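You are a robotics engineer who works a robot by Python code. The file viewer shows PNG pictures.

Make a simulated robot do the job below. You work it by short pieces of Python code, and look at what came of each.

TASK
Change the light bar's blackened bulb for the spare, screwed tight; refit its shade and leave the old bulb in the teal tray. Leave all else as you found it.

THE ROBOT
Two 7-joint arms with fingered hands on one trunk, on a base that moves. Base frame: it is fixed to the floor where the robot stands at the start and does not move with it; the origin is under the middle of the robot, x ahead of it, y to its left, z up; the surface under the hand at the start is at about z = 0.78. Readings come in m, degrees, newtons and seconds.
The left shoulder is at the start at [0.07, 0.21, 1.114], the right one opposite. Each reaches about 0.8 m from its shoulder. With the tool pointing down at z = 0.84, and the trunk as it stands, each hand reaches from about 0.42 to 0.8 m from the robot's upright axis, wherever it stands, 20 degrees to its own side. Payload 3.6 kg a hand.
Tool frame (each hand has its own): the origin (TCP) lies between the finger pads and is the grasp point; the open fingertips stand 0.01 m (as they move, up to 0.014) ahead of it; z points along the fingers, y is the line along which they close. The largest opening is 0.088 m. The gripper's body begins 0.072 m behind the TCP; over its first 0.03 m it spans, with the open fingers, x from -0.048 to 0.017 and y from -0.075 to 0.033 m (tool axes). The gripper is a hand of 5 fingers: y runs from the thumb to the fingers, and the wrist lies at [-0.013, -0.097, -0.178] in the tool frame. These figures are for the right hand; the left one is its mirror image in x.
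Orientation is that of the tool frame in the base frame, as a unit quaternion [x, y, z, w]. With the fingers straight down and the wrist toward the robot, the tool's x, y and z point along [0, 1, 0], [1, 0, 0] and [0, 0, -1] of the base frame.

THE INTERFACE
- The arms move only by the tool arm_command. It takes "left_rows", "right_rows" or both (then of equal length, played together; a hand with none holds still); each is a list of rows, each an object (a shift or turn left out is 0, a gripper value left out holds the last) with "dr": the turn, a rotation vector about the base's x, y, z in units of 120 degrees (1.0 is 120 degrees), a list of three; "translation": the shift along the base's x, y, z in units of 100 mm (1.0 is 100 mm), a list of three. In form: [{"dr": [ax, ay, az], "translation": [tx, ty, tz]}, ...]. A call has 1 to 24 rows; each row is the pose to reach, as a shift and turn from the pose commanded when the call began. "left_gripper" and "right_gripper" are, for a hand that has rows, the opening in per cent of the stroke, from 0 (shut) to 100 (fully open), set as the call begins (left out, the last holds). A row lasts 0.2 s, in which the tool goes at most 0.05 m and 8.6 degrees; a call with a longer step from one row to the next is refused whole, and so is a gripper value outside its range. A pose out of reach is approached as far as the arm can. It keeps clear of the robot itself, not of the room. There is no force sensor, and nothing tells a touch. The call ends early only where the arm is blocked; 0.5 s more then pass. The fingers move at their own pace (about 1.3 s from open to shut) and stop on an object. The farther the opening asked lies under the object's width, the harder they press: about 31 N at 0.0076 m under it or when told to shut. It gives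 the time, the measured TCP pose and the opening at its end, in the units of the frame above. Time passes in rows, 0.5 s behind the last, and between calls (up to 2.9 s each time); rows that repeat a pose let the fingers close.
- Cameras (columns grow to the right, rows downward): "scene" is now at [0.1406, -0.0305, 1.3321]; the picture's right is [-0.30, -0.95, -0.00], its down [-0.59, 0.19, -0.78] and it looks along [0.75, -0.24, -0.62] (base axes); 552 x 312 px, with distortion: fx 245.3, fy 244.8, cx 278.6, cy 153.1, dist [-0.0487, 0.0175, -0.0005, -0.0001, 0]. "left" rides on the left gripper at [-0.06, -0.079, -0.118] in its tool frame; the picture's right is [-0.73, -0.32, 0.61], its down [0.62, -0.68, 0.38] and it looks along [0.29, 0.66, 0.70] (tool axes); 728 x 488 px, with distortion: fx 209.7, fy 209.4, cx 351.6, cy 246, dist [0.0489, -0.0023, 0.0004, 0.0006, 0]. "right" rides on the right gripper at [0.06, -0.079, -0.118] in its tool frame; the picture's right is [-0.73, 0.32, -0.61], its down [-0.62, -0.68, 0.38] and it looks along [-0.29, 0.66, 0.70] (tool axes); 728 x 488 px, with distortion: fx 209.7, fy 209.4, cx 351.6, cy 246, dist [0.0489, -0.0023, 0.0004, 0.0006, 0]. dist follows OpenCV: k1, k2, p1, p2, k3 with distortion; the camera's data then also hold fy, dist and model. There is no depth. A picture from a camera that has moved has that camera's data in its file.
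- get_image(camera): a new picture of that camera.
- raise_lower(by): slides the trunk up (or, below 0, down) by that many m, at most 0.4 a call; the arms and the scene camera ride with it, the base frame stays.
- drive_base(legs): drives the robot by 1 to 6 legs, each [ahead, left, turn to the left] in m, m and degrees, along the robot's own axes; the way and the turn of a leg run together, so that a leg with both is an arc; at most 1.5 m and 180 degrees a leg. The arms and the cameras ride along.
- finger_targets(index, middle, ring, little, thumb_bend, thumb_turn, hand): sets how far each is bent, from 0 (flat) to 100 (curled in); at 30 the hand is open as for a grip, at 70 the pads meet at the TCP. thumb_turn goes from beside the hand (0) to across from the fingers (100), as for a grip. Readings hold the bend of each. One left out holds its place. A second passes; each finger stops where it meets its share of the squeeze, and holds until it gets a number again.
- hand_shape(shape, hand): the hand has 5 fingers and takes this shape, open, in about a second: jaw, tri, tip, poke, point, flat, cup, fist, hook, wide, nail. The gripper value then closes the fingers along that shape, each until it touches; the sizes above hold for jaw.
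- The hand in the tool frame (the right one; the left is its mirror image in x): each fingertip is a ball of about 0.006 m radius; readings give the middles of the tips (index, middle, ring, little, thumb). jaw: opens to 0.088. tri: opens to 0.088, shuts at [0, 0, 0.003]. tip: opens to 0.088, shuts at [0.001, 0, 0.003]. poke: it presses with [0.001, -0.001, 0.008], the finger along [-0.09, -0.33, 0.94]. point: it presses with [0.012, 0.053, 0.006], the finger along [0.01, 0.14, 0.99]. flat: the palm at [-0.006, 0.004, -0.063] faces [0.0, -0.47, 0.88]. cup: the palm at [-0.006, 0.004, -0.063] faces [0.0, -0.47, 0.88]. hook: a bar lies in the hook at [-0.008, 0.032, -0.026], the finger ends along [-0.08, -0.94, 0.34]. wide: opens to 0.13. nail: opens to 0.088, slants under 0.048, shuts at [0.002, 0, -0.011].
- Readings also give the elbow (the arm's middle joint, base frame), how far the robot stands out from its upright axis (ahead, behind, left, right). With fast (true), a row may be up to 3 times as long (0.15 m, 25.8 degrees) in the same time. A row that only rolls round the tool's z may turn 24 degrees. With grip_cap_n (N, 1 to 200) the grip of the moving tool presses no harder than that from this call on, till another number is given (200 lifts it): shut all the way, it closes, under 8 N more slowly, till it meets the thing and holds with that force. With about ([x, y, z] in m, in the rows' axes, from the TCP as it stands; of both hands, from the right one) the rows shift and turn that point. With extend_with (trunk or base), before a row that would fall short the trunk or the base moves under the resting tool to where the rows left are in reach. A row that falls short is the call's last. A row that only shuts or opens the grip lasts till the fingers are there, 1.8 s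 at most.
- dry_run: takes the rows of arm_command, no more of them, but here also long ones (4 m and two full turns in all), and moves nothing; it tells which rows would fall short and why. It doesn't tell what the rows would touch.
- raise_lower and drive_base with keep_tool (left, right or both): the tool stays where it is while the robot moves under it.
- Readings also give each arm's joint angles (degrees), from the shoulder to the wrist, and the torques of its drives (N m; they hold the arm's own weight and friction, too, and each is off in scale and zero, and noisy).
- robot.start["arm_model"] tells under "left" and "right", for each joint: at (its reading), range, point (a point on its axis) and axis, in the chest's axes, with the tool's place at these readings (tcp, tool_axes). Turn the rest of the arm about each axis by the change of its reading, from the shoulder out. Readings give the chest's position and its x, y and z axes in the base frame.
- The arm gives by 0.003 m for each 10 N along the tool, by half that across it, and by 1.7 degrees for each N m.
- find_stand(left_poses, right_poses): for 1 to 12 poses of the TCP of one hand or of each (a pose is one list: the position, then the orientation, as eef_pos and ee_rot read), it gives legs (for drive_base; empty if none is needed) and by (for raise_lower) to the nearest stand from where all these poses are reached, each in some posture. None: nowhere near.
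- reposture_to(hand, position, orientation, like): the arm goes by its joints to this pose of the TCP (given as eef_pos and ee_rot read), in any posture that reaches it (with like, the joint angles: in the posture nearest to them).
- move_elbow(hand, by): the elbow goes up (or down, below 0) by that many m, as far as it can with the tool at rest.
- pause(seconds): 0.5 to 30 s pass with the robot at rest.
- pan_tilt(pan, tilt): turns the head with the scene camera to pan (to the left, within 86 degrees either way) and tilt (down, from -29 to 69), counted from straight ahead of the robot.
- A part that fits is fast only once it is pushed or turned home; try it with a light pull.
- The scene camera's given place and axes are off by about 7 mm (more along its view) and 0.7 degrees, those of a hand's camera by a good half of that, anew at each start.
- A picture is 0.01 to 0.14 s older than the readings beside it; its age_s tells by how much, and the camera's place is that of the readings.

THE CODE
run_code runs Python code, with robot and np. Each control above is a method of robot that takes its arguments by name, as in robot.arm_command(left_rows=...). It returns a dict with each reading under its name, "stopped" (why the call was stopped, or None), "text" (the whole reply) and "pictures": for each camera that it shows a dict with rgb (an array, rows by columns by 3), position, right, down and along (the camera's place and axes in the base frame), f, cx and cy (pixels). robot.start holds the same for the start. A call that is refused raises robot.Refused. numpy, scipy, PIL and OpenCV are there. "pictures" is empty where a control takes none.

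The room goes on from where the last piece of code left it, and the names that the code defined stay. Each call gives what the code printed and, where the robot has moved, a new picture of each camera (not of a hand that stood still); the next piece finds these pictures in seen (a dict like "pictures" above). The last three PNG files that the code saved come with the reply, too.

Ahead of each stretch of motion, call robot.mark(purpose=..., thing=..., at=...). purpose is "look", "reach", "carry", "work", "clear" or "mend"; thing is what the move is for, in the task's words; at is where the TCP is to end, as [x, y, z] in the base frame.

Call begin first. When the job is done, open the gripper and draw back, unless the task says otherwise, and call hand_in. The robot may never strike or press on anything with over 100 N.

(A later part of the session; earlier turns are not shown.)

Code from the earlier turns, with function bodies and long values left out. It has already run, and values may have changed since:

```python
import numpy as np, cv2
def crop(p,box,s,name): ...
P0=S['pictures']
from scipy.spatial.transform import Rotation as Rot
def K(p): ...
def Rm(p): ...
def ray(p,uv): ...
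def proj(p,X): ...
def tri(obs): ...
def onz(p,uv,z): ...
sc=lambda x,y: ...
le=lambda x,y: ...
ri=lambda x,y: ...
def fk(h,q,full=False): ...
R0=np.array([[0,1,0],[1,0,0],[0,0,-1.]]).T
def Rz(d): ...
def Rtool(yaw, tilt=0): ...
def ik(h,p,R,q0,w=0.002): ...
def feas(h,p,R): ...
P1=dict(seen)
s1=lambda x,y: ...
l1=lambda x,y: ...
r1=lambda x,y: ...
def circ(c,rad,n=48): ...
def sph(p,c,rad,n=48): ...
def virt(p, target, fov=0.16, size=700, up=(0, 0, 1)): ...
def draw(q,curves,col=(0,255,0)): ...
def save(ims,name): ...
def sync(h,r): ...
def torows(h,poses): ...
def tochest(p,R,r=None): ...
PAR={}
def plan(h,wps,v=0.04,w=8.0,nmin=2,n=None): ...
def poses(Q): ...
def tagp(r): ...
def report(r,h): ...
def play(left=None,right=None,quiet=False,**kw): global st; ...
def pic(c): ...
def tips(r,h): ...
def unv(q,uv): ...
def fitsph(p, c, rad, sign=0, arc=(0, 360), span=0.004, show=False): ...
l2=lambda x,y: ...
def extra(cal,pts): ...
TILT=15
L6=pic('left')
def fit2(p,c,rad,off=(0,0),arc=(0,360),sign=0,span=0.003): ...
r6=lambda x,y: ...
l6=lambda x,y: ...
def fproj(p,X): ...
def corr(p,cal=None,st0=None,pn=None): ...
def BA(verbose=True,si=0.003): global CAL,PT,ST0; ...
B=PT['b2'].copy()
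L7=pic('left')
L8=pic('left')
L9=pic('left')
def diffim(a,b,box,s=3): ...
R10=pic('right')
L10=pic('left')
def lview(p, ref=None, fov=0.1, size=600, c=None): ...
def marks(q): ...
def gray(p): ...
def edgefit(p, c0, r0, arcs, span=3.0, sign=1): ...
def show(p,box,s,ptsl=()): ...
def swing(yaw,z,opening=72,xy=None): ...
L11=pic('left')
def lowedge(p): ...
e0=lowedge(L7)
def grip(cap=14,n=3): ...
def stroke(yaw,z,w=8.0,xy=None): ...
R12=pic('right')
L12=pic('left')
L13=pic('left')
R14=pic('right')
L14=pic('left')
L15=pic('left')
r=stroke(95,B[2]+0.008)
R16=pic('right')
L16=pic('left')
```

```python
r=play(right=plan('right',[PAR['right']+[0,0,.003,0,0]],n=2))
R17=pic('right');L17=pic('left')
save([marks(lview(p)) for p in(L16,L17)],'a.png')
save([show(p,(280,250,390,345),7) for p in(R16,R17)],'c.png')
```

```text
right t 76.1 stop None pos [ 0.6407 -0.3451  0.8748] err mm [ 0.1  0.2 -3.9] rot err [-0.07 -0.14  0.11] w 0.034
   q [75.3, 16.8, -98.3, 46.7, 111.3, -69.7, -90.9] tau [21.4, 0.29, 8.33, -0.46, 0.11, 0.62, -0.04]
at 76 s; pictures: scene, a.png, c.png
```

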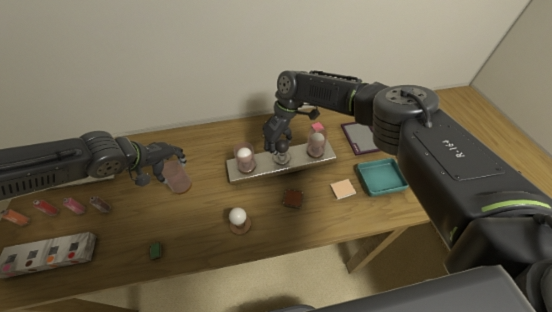

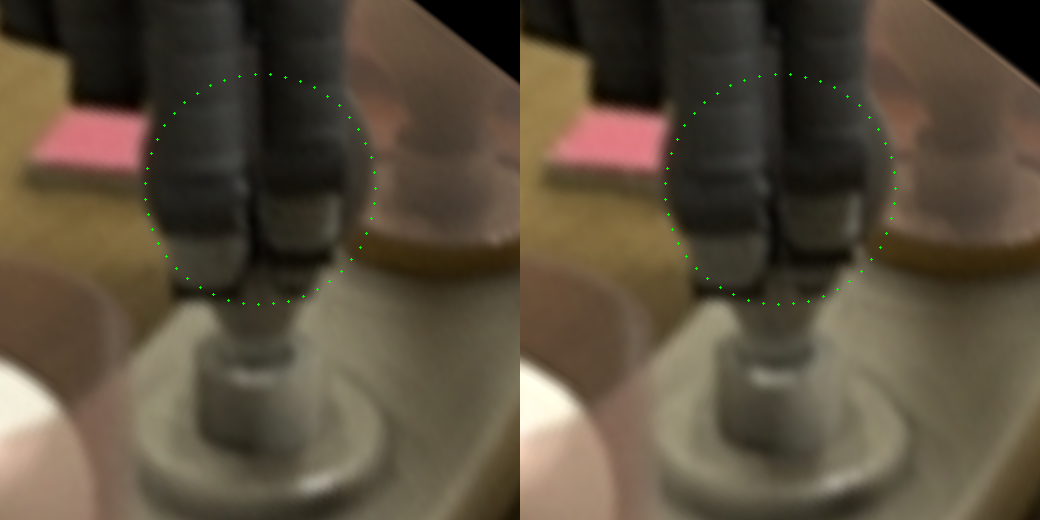

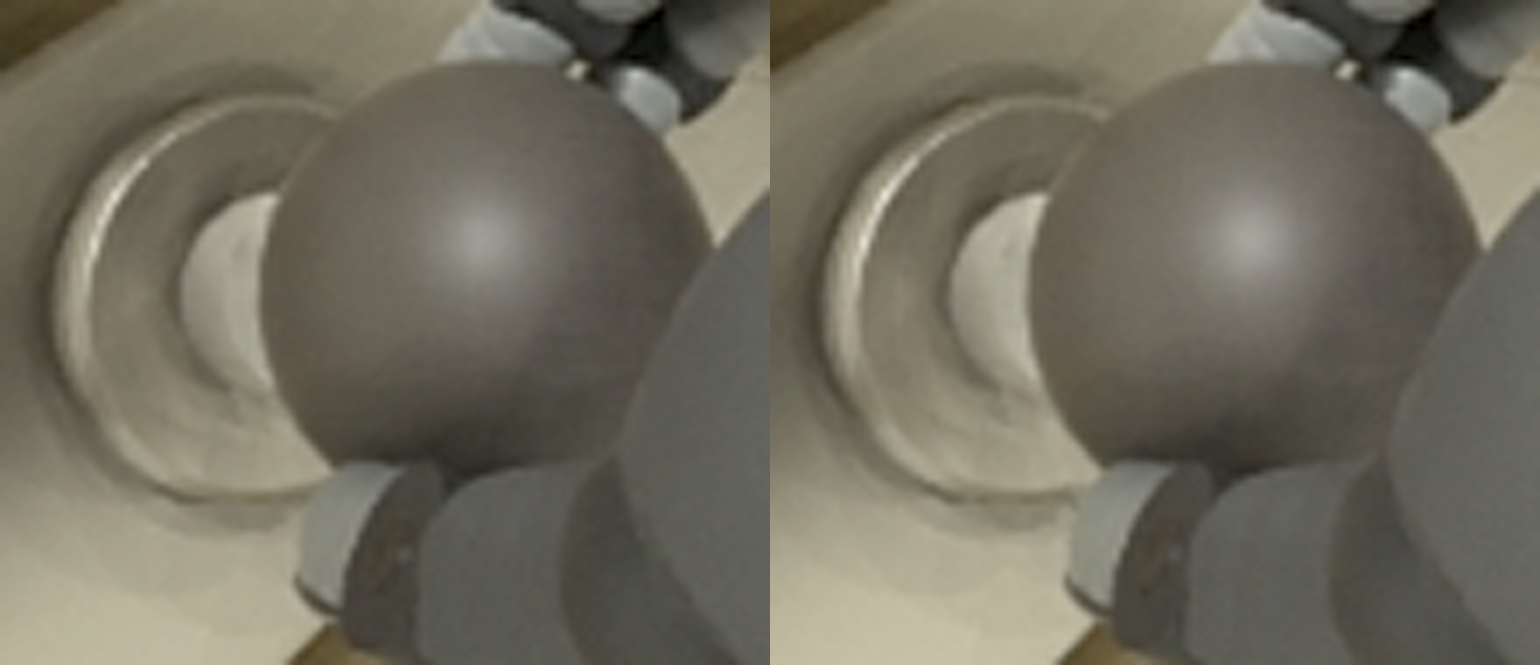

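```python
def swing(yaw,z,opening=72,xy=None,z0=None):
    xy=B[:2] if xy is None else xy
    first=PAR['right'].copy()
    if z0 is not None: first[2]=z0
    keep=PAR['right'];PAR['right']=first
    Q=plan('right',[[xy[0],xy[1],z,yaw,TILT]],w=8.2);PAR['right']=keep
    return play(right=np.vstack([first,Q]),right_gripper=opening)
r=swing(-85,B[2]+0.005,z0=B[2]+0.007)
L18=pic('left');R18=pic('right');print('rise',(e0-lowedge(L18))/5.2/0.925)
r=grip();print(r['right_fingertips'])
r=stroke(95,B[2]+0.0105)
R19=pic('right');L19=pic('left')
save([marks(lview(p)) for p in(L18,L17,L19)],'a.png')
save([show(p,(280,250,390,345),7) for p in(R17,R19)],'c.png')
```

```text
right t 81.3 stop None pos [ 0.6399 -0.3457  0.8728] err mm [-0.7 -0.4  0.1] rot err [-0.03 -0.09  0.08] w 0.0651
   q [87.6, 13.3, -122.8, 67.7, 80.8, -70.1, 126.8] tau [15.7, -0.89, 5.51, -1.16, -0.17, -0.31, 0.08]
rise 5.598231286900458
[[0.0068, 0.0224, 0.0026], [-0.0073, 0.0219, 0.0035], [-0.0212, -0.0063, -0.0519], [-0.0301, -0.0066, -0.0572], [-0.0001, -0.0275, 0.003]]
right t 89.1 stop None pos [ 0.6399 -0.3442  0.8755] err mm [-0.7  1.1 -2.7] rot err [0.28 0.12 0.19] w 0.0339
   q [76.6, 16.4, -101.0, 46.4, 114.3, -69.3, -91.4] tau [19.55, -0.21, 7.36, -0.8, 0.21, 0.37, -0.08]
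   [[0.0068, 0.0237, 0.0033], [-0.0082, 0.0227, 0.0044], [-0.0208, -0.0041, -0.0546], [-0.031, -0.0052, -0.0588], [0.0001, -0.0257, 0.0031]]
at 89 s; pictures: scene, a.png, c.png
```

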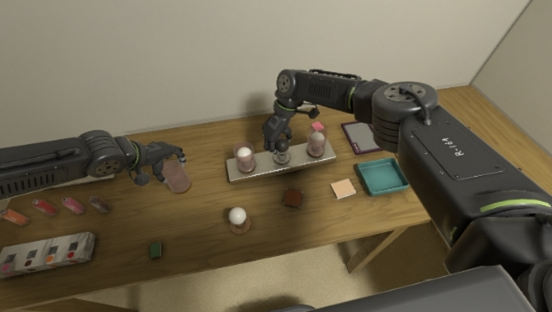

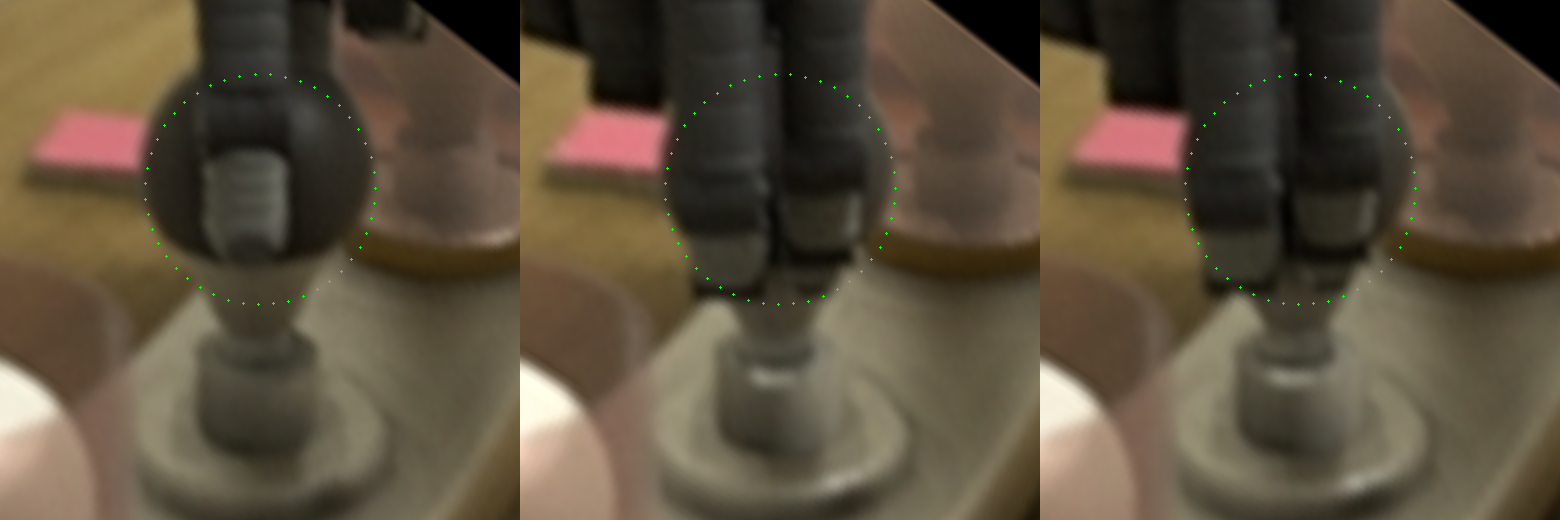

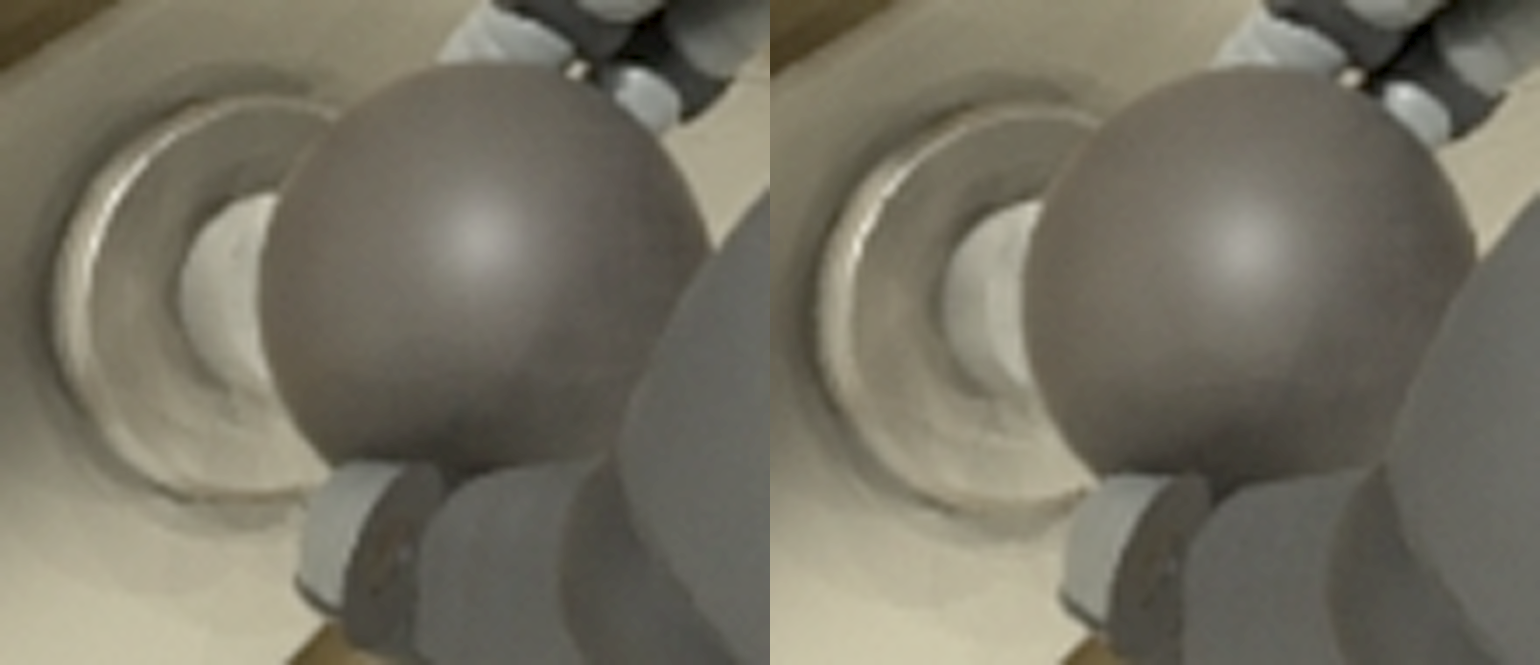

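```python
r=swing(-85,B[2]+0.0065,z0=B[2]+0.008)
L20=pic('left');R20=pic('right');print('rise',(e0-lowedge(L20))/5.2/0.925)
r=grip();print(r['right_fingertips'])
r=stroke(95,B[2]+0.012)
R21=pic('right');L21=pic('left')
save([marks(lview(p)) for p in(L20,L19,L21)],'a.png')
save([show(p,(280,250,390,345),7) for p in(R19,R21)],'c.png')
```

```text
right t 94.7 stop None pos [ 0.64   -0.346   0.8738] err mm [-0.6 -0.7 -0.4] rot err [-0.05 -0.18 -0.17] w 0.0652
   q [88.0, 13.8, -121.9, 68.4, 80.5, -71.2, 127.0] tau [15.79, -0.51, 5.42, -0.8, -0.32, -0.25, 0.05]
rise 6.918650740138758
[[0.0066, 0.0219, 0.0022], [-0.0064, 0.0218, 0.0036], [-0.0207, -0.006, -0.0502], [-0.0293, -0.0068, -0.0551], [-0.0003, -0.0271, 0.0027]]
right t 102.5 stop None pos [ 0.6409 -0.3451  0.8797] err mm [ 0.3  0.2 -0. ] rot err [ 0.29 -0.17 -0.24] w 0.0351
   q [77.3, 17.0, -100.5, 47.6, 113.9, -69.6, -90.4] tau [15.57, -0.25, 5.59, -0.6, 0.02, 0.01, 0.0]
   [[0.0084, 0.0226, 0.0042], [-0.007, 0.0243, 0.0031], [-0.0209, -0.0042, -0.055], [-0.0307, -0.0045, -0.0587], [-0.0025, -0.027, 0.0021]]
at 102 s; pictures: scene, right, a.png, c.png
```

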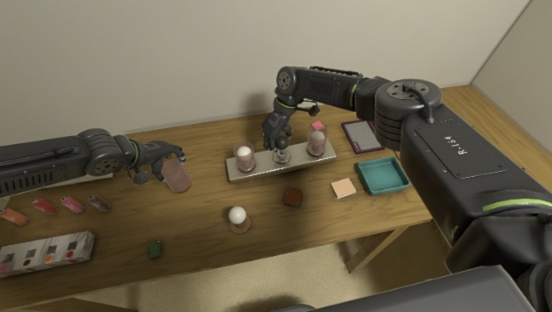

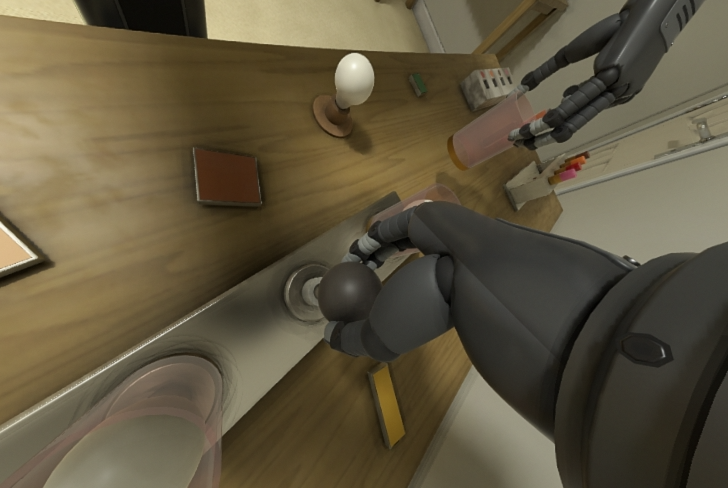

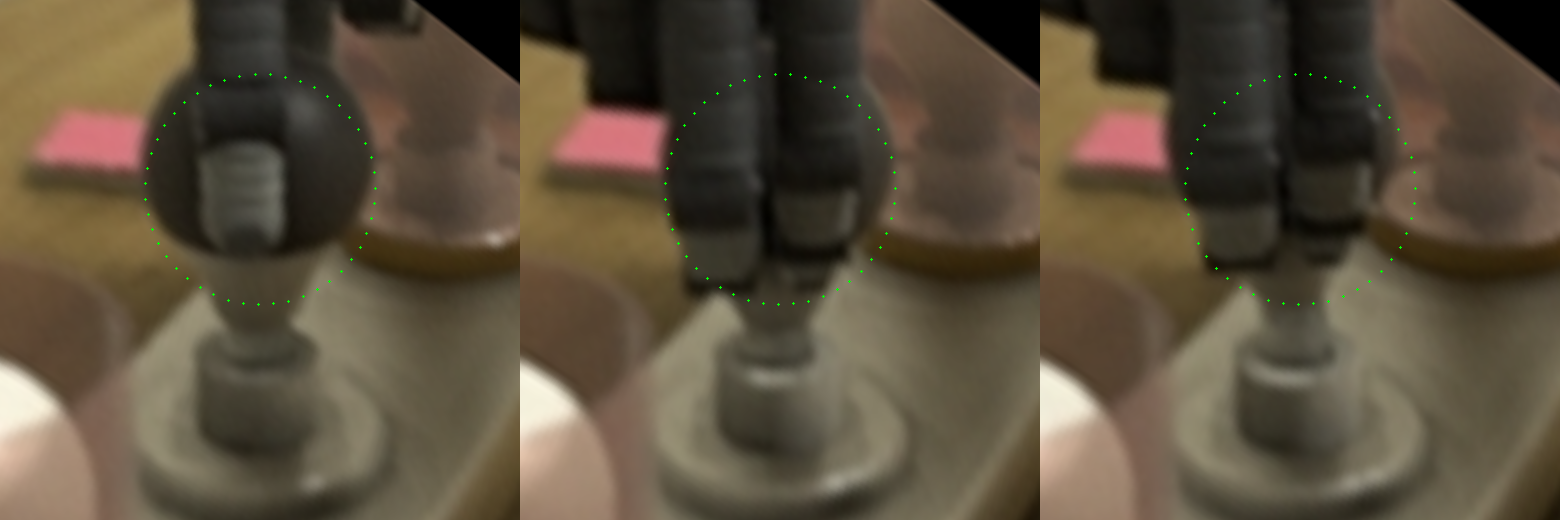

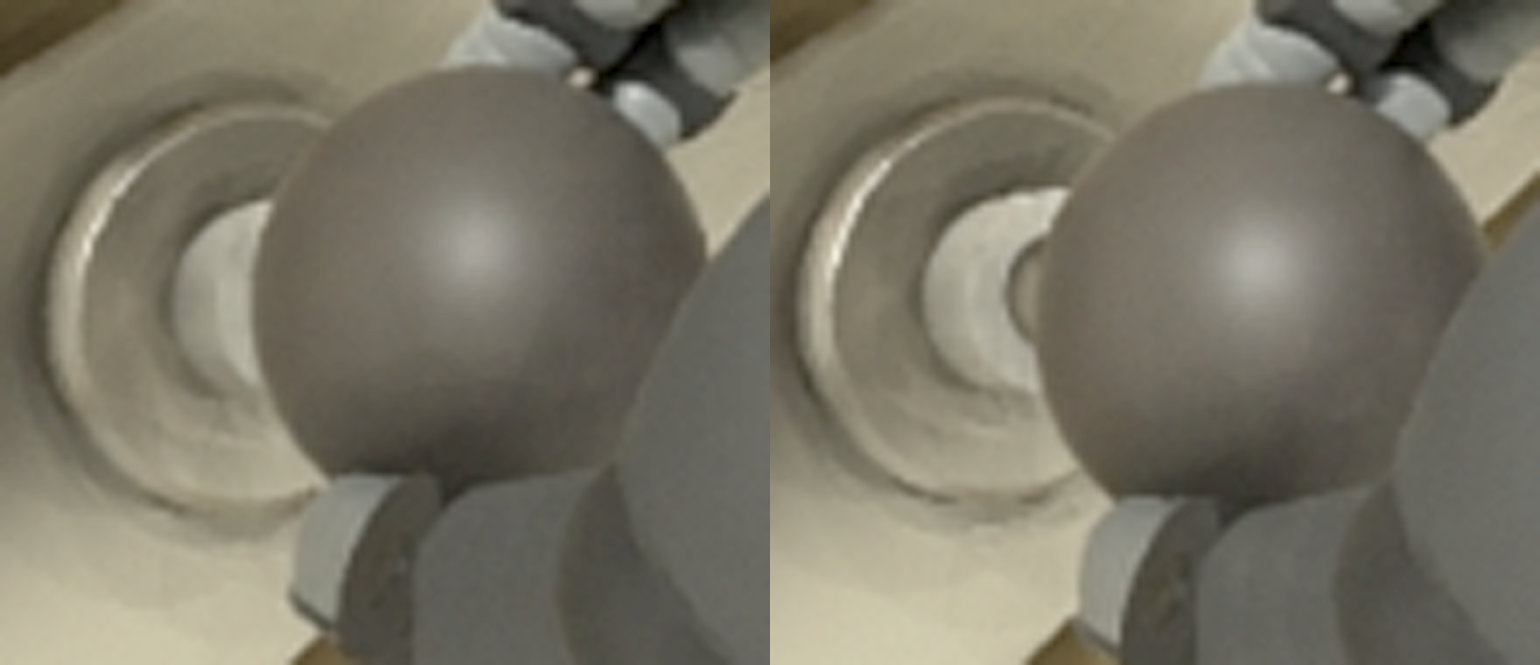

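```python
def Rtool(yaw,tilt=0,roll=0):
    return Rz(yaw)@Rot.from_euler('x',roll,degrees=True).as_matrix()@Rot.from_euler('y',tilt,degrees=True).as_matrix()@R0
def poses(Q): return [(q[:3],Rtool(*q[3:])) for q in Q]
for h in PAR: PAR[h]=np.r_[PAR[h],0][:6]
_plan=plan
def plan(h,wps,**k): return _plan(h,[np.r_[x,0][:6] for x in wps],**k)
for k in('trayBL','trayBR','trayFR','trayFL','spare','standbase','red1','peach1'): print(k,PT[k])
ims=[]
zr=0.805
for p in(P1['right'],P1['scene'],P0['scene']):
    pc=corr(p)
    xs=np.arange(600);X,Y=np.meshgrid(xs,xs)
    W=np.c_[0.53-Y.ravel()/3000,-0.48-X.ravel()/3000,np.full(X.size,zr)]
    uv=fproj(pc,W).astype(np.float32).reshape(600,600,2)
    ims.append(cv2.remap(p['rgb'],uv[...,0],uv[...,1],cv2.INTER_CUBIC))
save(ims,'a.png')
```

```text
trayBL [ 0.4966 -0.5429  0.8051]
trayBR [ 0.454  -0.6574  0.8098]
trayFR [ 0.3573 -0.6196  0.8134]
trayFL [ 0.3988 -0.5113  0.7982]
spare [ 0.5197 -0.1377  0.8366]
standbase [ 0.5185 -0.1361  0.7795]
red1 [ 0.5471 -0.3062  0.7864]
peach1 [ 0.4923 -0.4326  0.7852]
at 102 s; pictures: a.png
```

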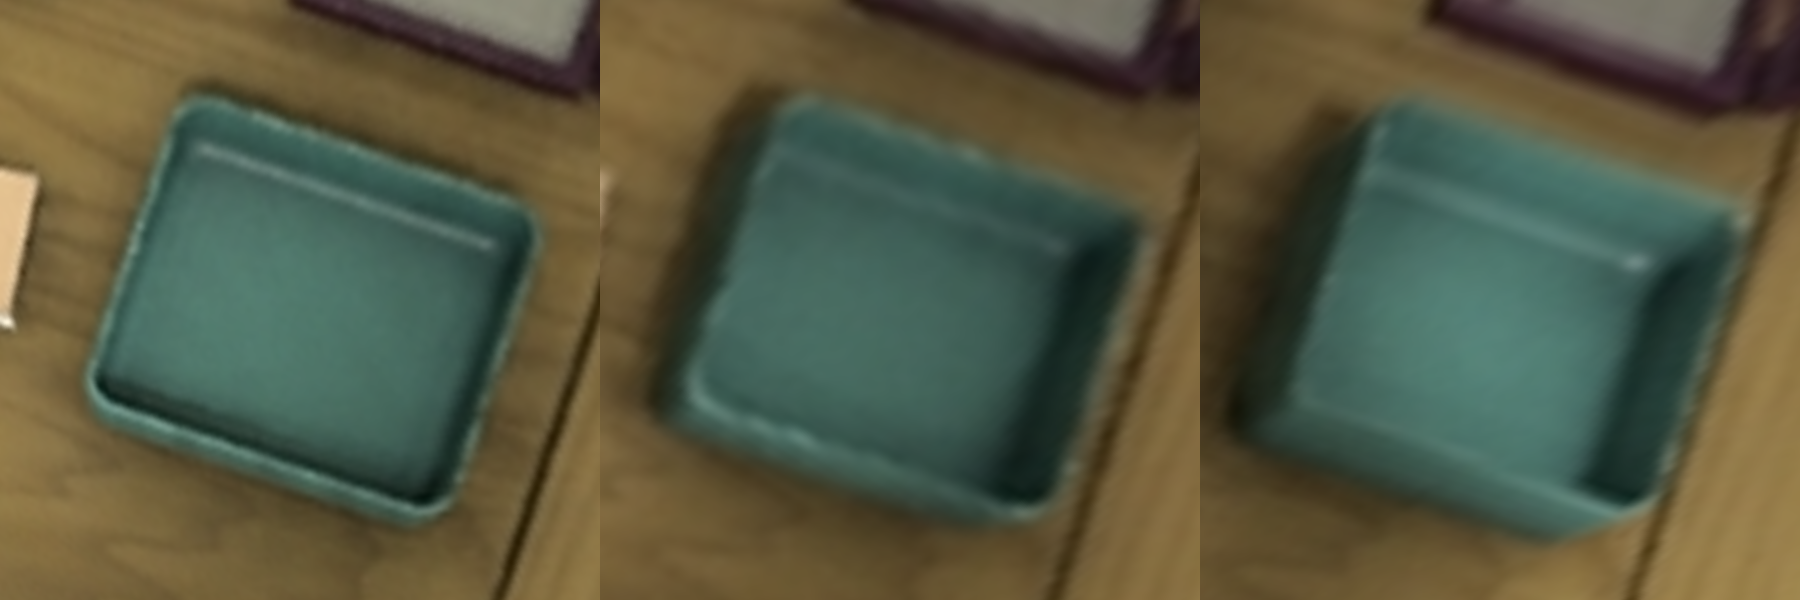

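```python
TC=np.array([0.427,-0.584]);TU=np.array([np.sin(np.radians(18)),np.cos(np.radians(18))]) # TU: to the left along the tray
robot.mark(purpose="carry",thing="old bulb",at=[*(TC+0.016*TU),0.803])
r=play(right=plan('right',[[B[0],B[1],0.905,95,TILT]],n=4))
R22=pic('right');L22=pic('left')
v=virt(lview(L22),B-[0,0,.005],0.12,720)
save([draw(v,[circ([B[0],B[1],0.833],.0115,24),circ([B[0],B[1],0.814],.024),sph(v,np.array([B[0],B[1],.904]),.0217)]),v['rgb']],'a.png')
save([show(R22,(260,230,400,345),7)],'c.png')
```

```text
right t 103.7 stop None pos [ 0.6414 -0.3463  0.9041] err mm [ 0.8 -1.  -0.9] rot err [ 0.06 -0.16 -0.12] w 0.0362
   q [79.8, 19.2, -99.7, 52.0, 113.3, -71.0, -87.4] tau [16.26, 0.11, 6.42, 0.08, 0.42, -0.09, 0.08]
at 104 s; pictures: scene, right, a.png, c.png
```

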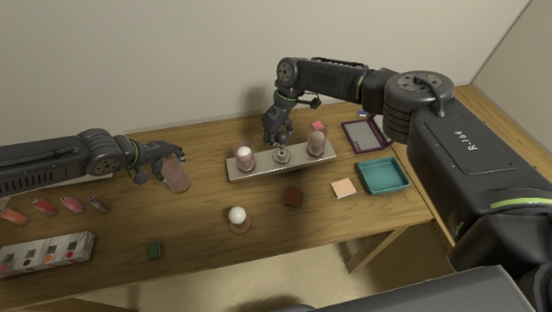

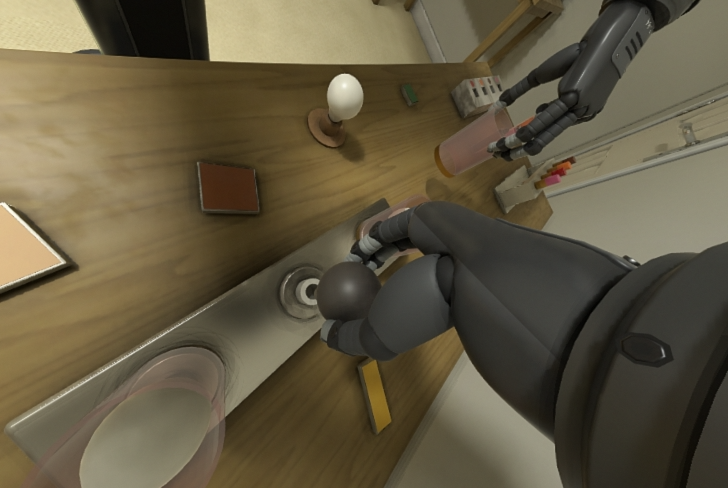

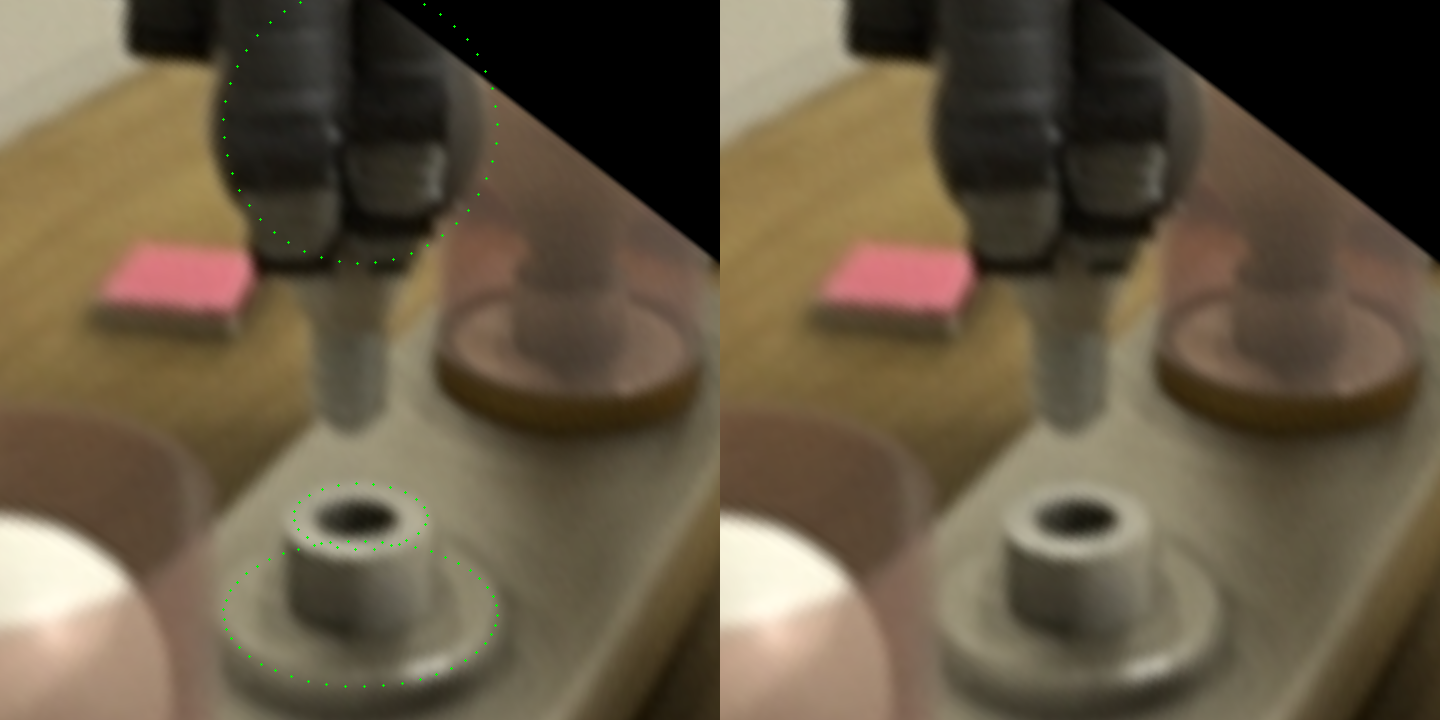

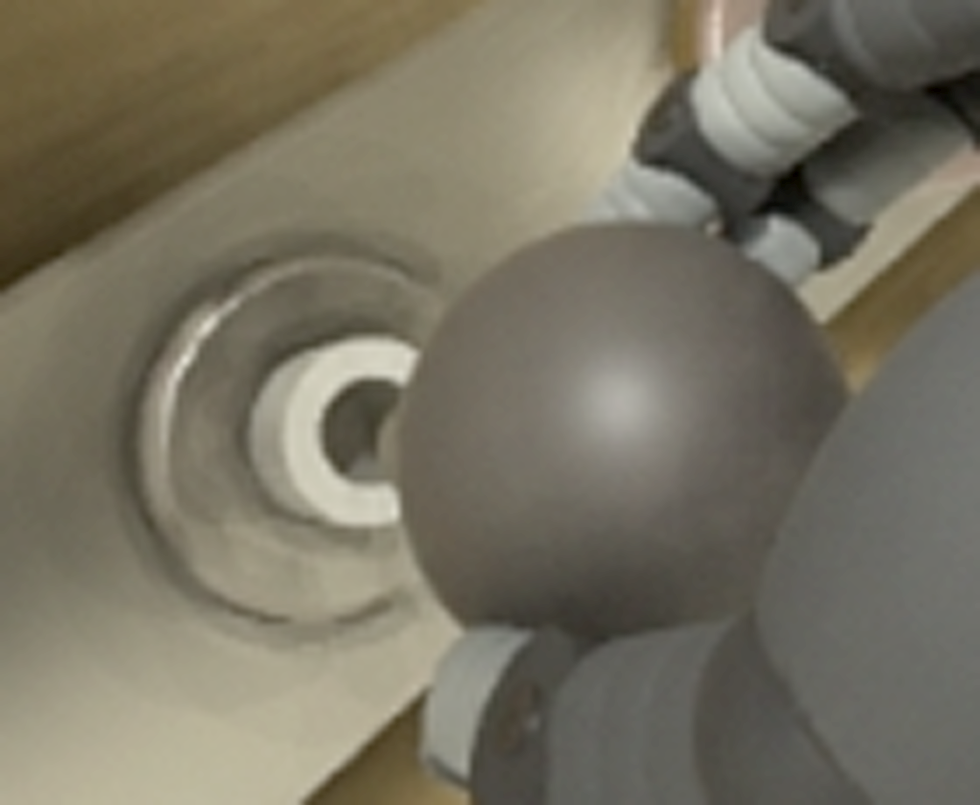

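```python
TIP=TC-0.035*TU
HT=np.r_[TIP+0.030*TU,0.855,-18,12,-35]
Q=plan('right',[[0.625,-0.352,0.935,85,TILT,0],[0.55,-0.41,0.955,45,TILT,-10],[0.445,-0.56,0.915,-8,13,-30],HT],v=0.04,w=8)
print(len(Q))
d=robot.dry_run(right_rows=torows('right',poses(Q[:24])));print(d['text'][:400])
if 'every row' in d['text'] and len(Q)<=24:
    r=play(right=Q)
    R23=pic('right');S23=pic('scene')
    def trayline(z,a,b,n=15):
        TV=np.array([TU[1],-TU[0]]);c=[TC+sa*a*TU+sb*b*TV for sa,sb in((1,1),(1,-1),(-1,-1),(-1,1),(1,1))]
        return np.array([[*(c[i]+(c[i+1]-c[i])*t),z] for i in range(4) for t in np.linspace(0,1,n)])
    ims=[]
    for p in(R23,S23):
        v=virt(p,[*TC,0.81],0.22,700);ims.append(draw(v,[trayline(.805,.0635,.0555),trayline(.780,.054,.046),sph(v,HT[:3],.0217)]))
    save(ims,'a.png')
```

```text
17
every row is in reach
right fingertips at the last pose, as now bent (base frame): [[0.446, -0.594, 0.845], [0.443, -0.605, 0.853], [0.437, -0.578, 0.912], [0.435, -0.583, 0.921], [0.401, -0.579, 0.858]]
right t 108.2 stop None pos [ 0.4256 -0.5918  0.8546] err mm [ 0.1 -3.  -0.4] rot err [0.19 0.07 0.19] w 0.0354
   q [81.4, 62.7, -121.8, 105.2, 28.1, -68.8, 62.8] tau [9.68, 0.15, 6.66, 0.43, -0.35, -0.41, 0.1]
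at 108 s; pictures: scene, right, a.png
```

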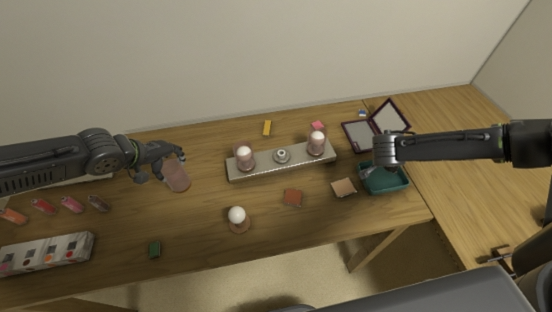

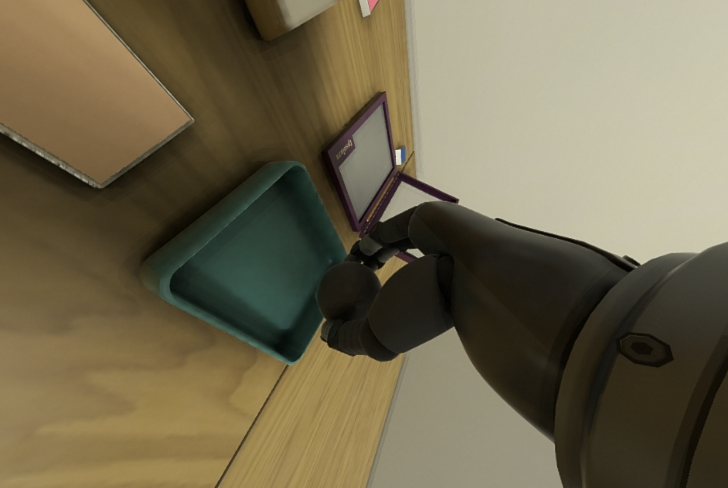

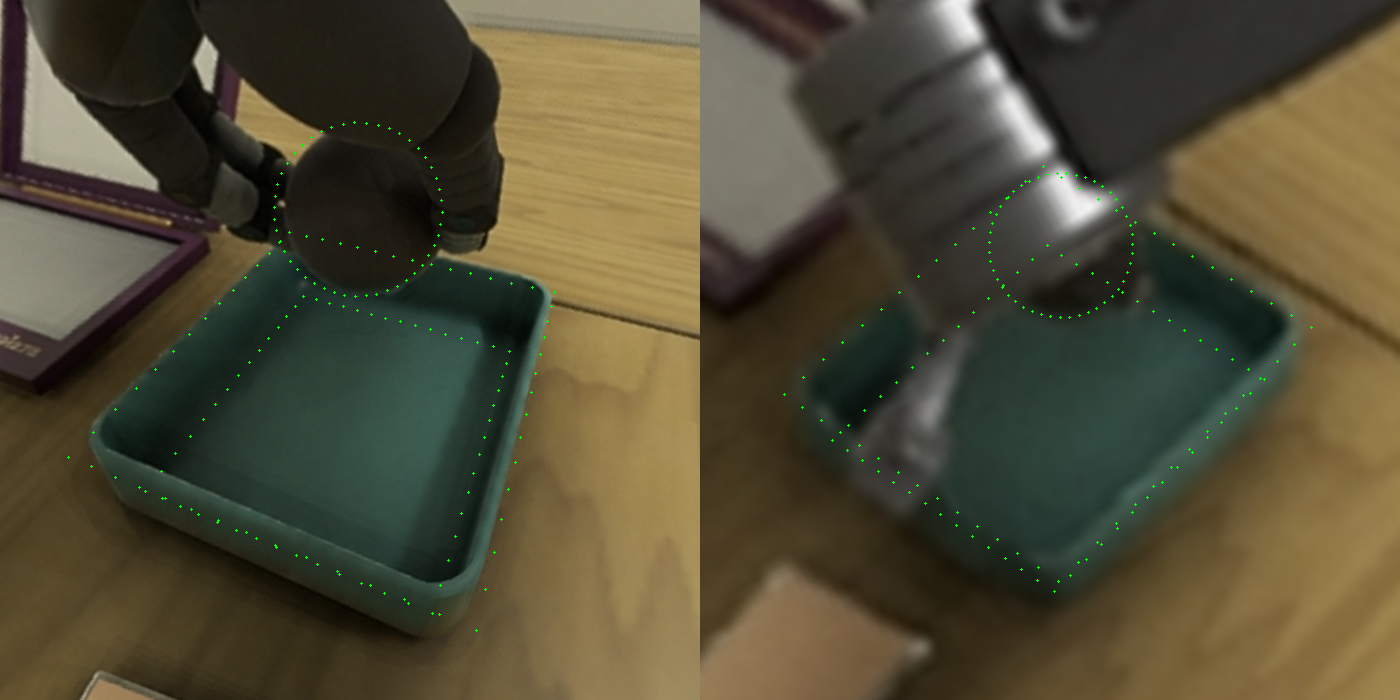

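```python
v=virt(R23,[*TC,0.80],0.2,1000);v['rgb']=np.clip((v['rgb']/255.)**0.6*330,0,255).astype(np.uint8)
a=draw(v,[trayline(.8095,.0625,.0545,30)]);v2=dict(v);v2['rgb']=a
a=draw(v2,[trayline(.781,.055,.047,30)],(255,0,0));v2['rgb']=a
a=draw(v2,[trayline(.778,.0615,.0535,30)],(255,255,0))
save([a],'a.png')
for k in('peach1','peach2','peach3','barFR'): print(k,PT[k],proj(corr(R23),PT[k]))
crop(R23,(0,0,420,380),3,'b.png')
```

```text
peach1 [ 0.4923 -0.4326  0.7852] [[ -55.4832 -156.1109]]
peach2 [ 0.479  -0.4935  0.787 ] [[189.2295 111.8897]]
peach3 [ 0.4312 -0.4829  0.785 ] [[ 93.8712 175.8538]]
barFR [ 0.5552 -0.4999  0.8085] [[288.4253  12.5308]]
at 108 s; pictures: a.png, b.png
```

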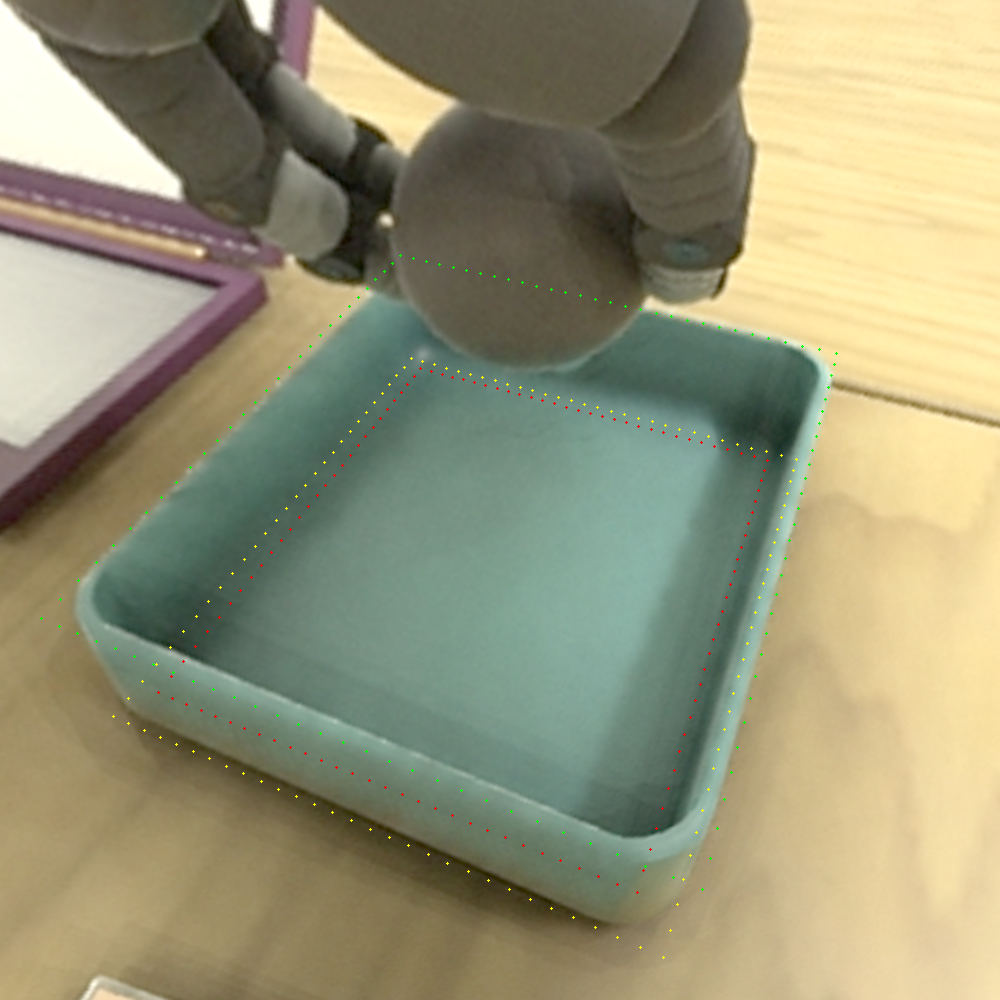

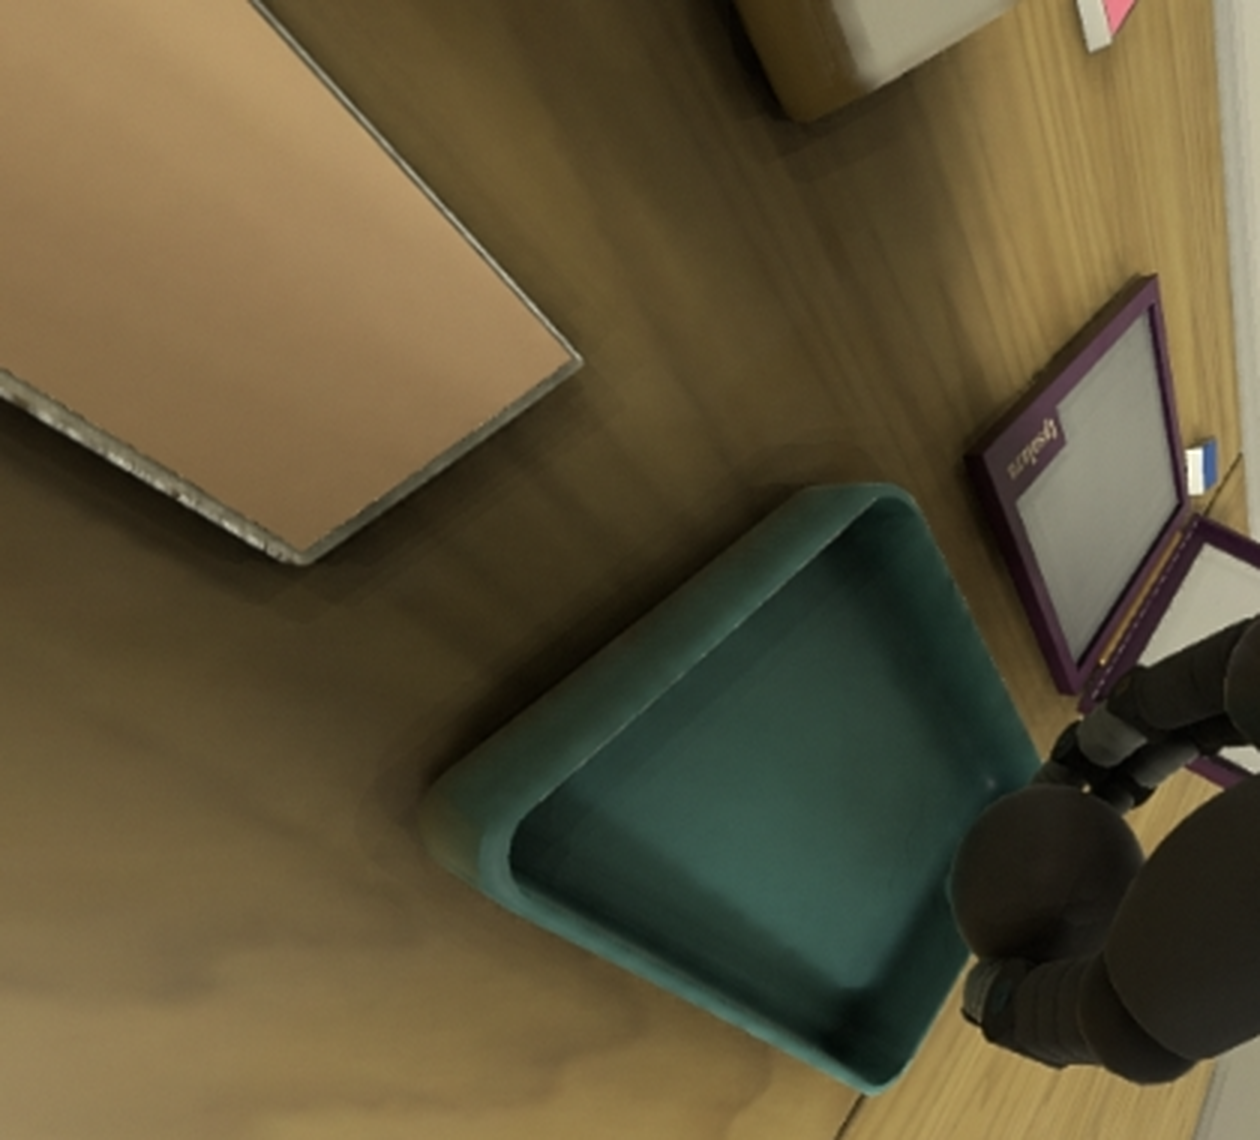

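```python
TV=np.array([TU[1],-TU[0]])
T0=TIP-0.003*TV
def arc(th,roll): 
    t=np.radians(th);return np.r_[T0+0.0525*np.sin(t)*TU,0.783+0.0525*np.cos(t)+0.004*np.sin(t),-18,12,roll]
Q=plan('right',[arc(37,-37),arc(50,-39),arc(61,-40),arc(70,-40)],v=0.007)
print(len(Q),Q[-1])
r=play(right=Q,grip_cap_n=5)
print(r['right_fingertips'])
R24=pic('right');S24=pic('scene')
ims=[]
for p in(R24,S24):
    v=virt(p,[*TC,0.80],0.2,700);v['rgb']=np.clip((v['rgb']/255.)**0.6*330,0,255).astype(np.uint8);ims.append(v['rgb'])
save(ims,'a.png')
```

```text
10 [  0.4286  -0.5694   0.8047 -18.      12.     -40.    ]
right t 110.6 stop None pos [ 0.428  -0.5695  0.8052] err mm [-0.6 -0.1  0.5] rot err [-0.16  0.2   0.11] w 0.0365
   q [74.2, 52.9, -123.7, 98.8, 23.4, -73.3, 70.9] tau [10.0, 0.9, 5.67, 0.26, -0.46, -0.31, 0.11]
[[0.007, 0.0212, 0.0036], [-0.0084, 0.0234, 0.0027], [-0.0216, -0.0039, -0.0517], [-0.031, -0.0052, -0.0567], [-0.0019, -0.0278, 0.0033]]
at 111 s; pictures: scene, right, a.png
```

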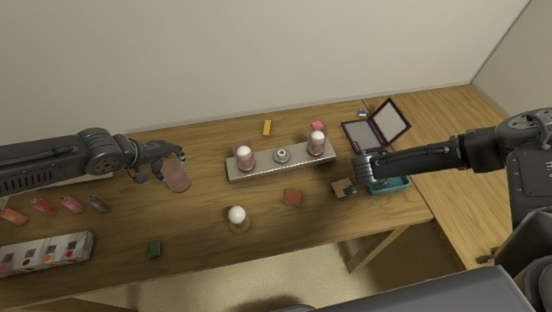

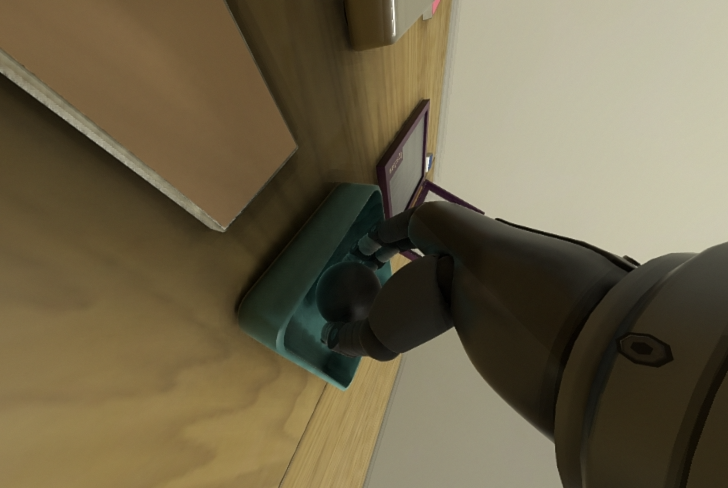

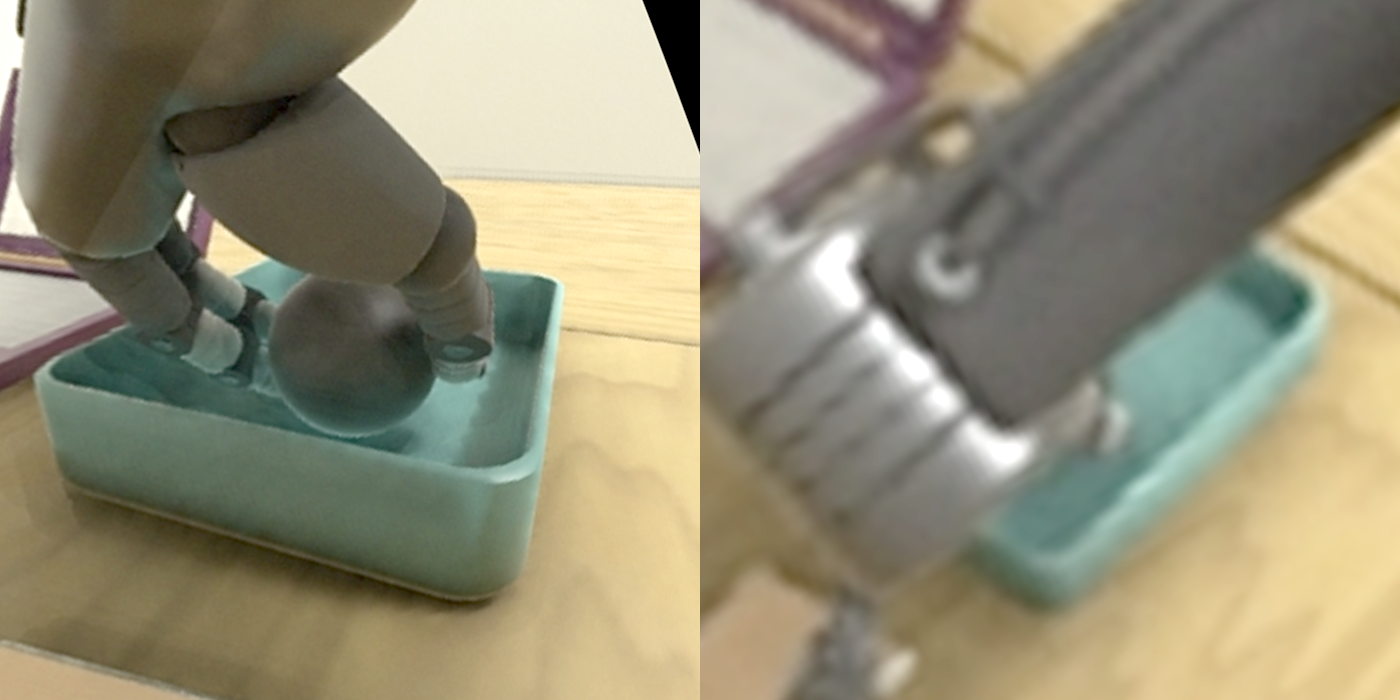

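```python
SP=PT['spare'].copy()
cur=PAR['right'].copy()
robot.mark(purpose="clear",thing="old bulb",at=[cur[0],cur[1],0.87])
Q=np.vstack([[cur]*3,plan('right',[cur+[0.001,0.004,0.03,0,0,2],cur+[0.003,0.014,0.07,0,1,10]],v=0.02)])
r=play(right=Q,right_gripper=62)
R25=pic('right')
v=virt(R25,[*TC,0.80],0.2,700);v['rgb']=np.clip((v['rgb']/255.)**0.6*330,0,255).astype(np.uint8);save([v['rgb']],'a.png')
robot.mark(purpose="reach",thing="spare bulb",at=SP.tolist())
Q=plan('right',[[0.46,-0.38,0.93,-14,TILT,-14],[0.505,-0.19,0.925,-10,TILT,-1],[SP[0],SP[1],0.895,-10,TILT,0]],v=0.042)
d=robot.dry_run(right_rows=torows('right',poses(Q[:24])));print(len(Q),d['text'][:400])
if 'every row' in d['text']:
    r=play(right=Q,right_gripper=78,grip_cap_n=12)
    R26=pic('right');L26=pic('left');S26=pic('scene')
    ims=[]
    for p in(R26,L26):
        v=virt(p,SP-[0,0,.02],0.12,700);ims.append(draw(v,[sph(v,SP,.0217),circ([SP[0],SP[1],.781],.028)]))
    save(ims,'b.png')
```

```text
right t 113.6 stop None pos [ 0.4306 -0.5534  0.8748] err mm [-1.   2.   0.1] rot err [-0.07 -0.25 -0.16] w 0.0546
   q [84.8, 63.3, -120.5, 111.2, 33.6, -71.6, 63.4] tau [10.01, 0.64, 6.82, 0.73, -0.36, -0.31, 0.03]
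12 every row is in reach
right fingertips at the last pose, as now bent (base frame): [[0.552, -0.135, 0.884], [0.549, -0.151, 0.884], [0.522, -0.16, 0.941], [0.521, -0.168, 0.947], [0.487, -0.132, 0.901]]
right t 117.2 stop None pos [ 0.5183 -0.1376  0.8952] err mm [-1.4  0.1  0.2] rot err [-0.08 -0.07  0.11] w 0.0684
   q [88.2, 10.8, -116.1, 109.0, 55.0, -68.3, 101.3] tau [11.86, -0.18, 6.87, 0.6, -0.38, -0.02, 0.08]
at 117 s; pictures: scene, right, a.png, b.png
```

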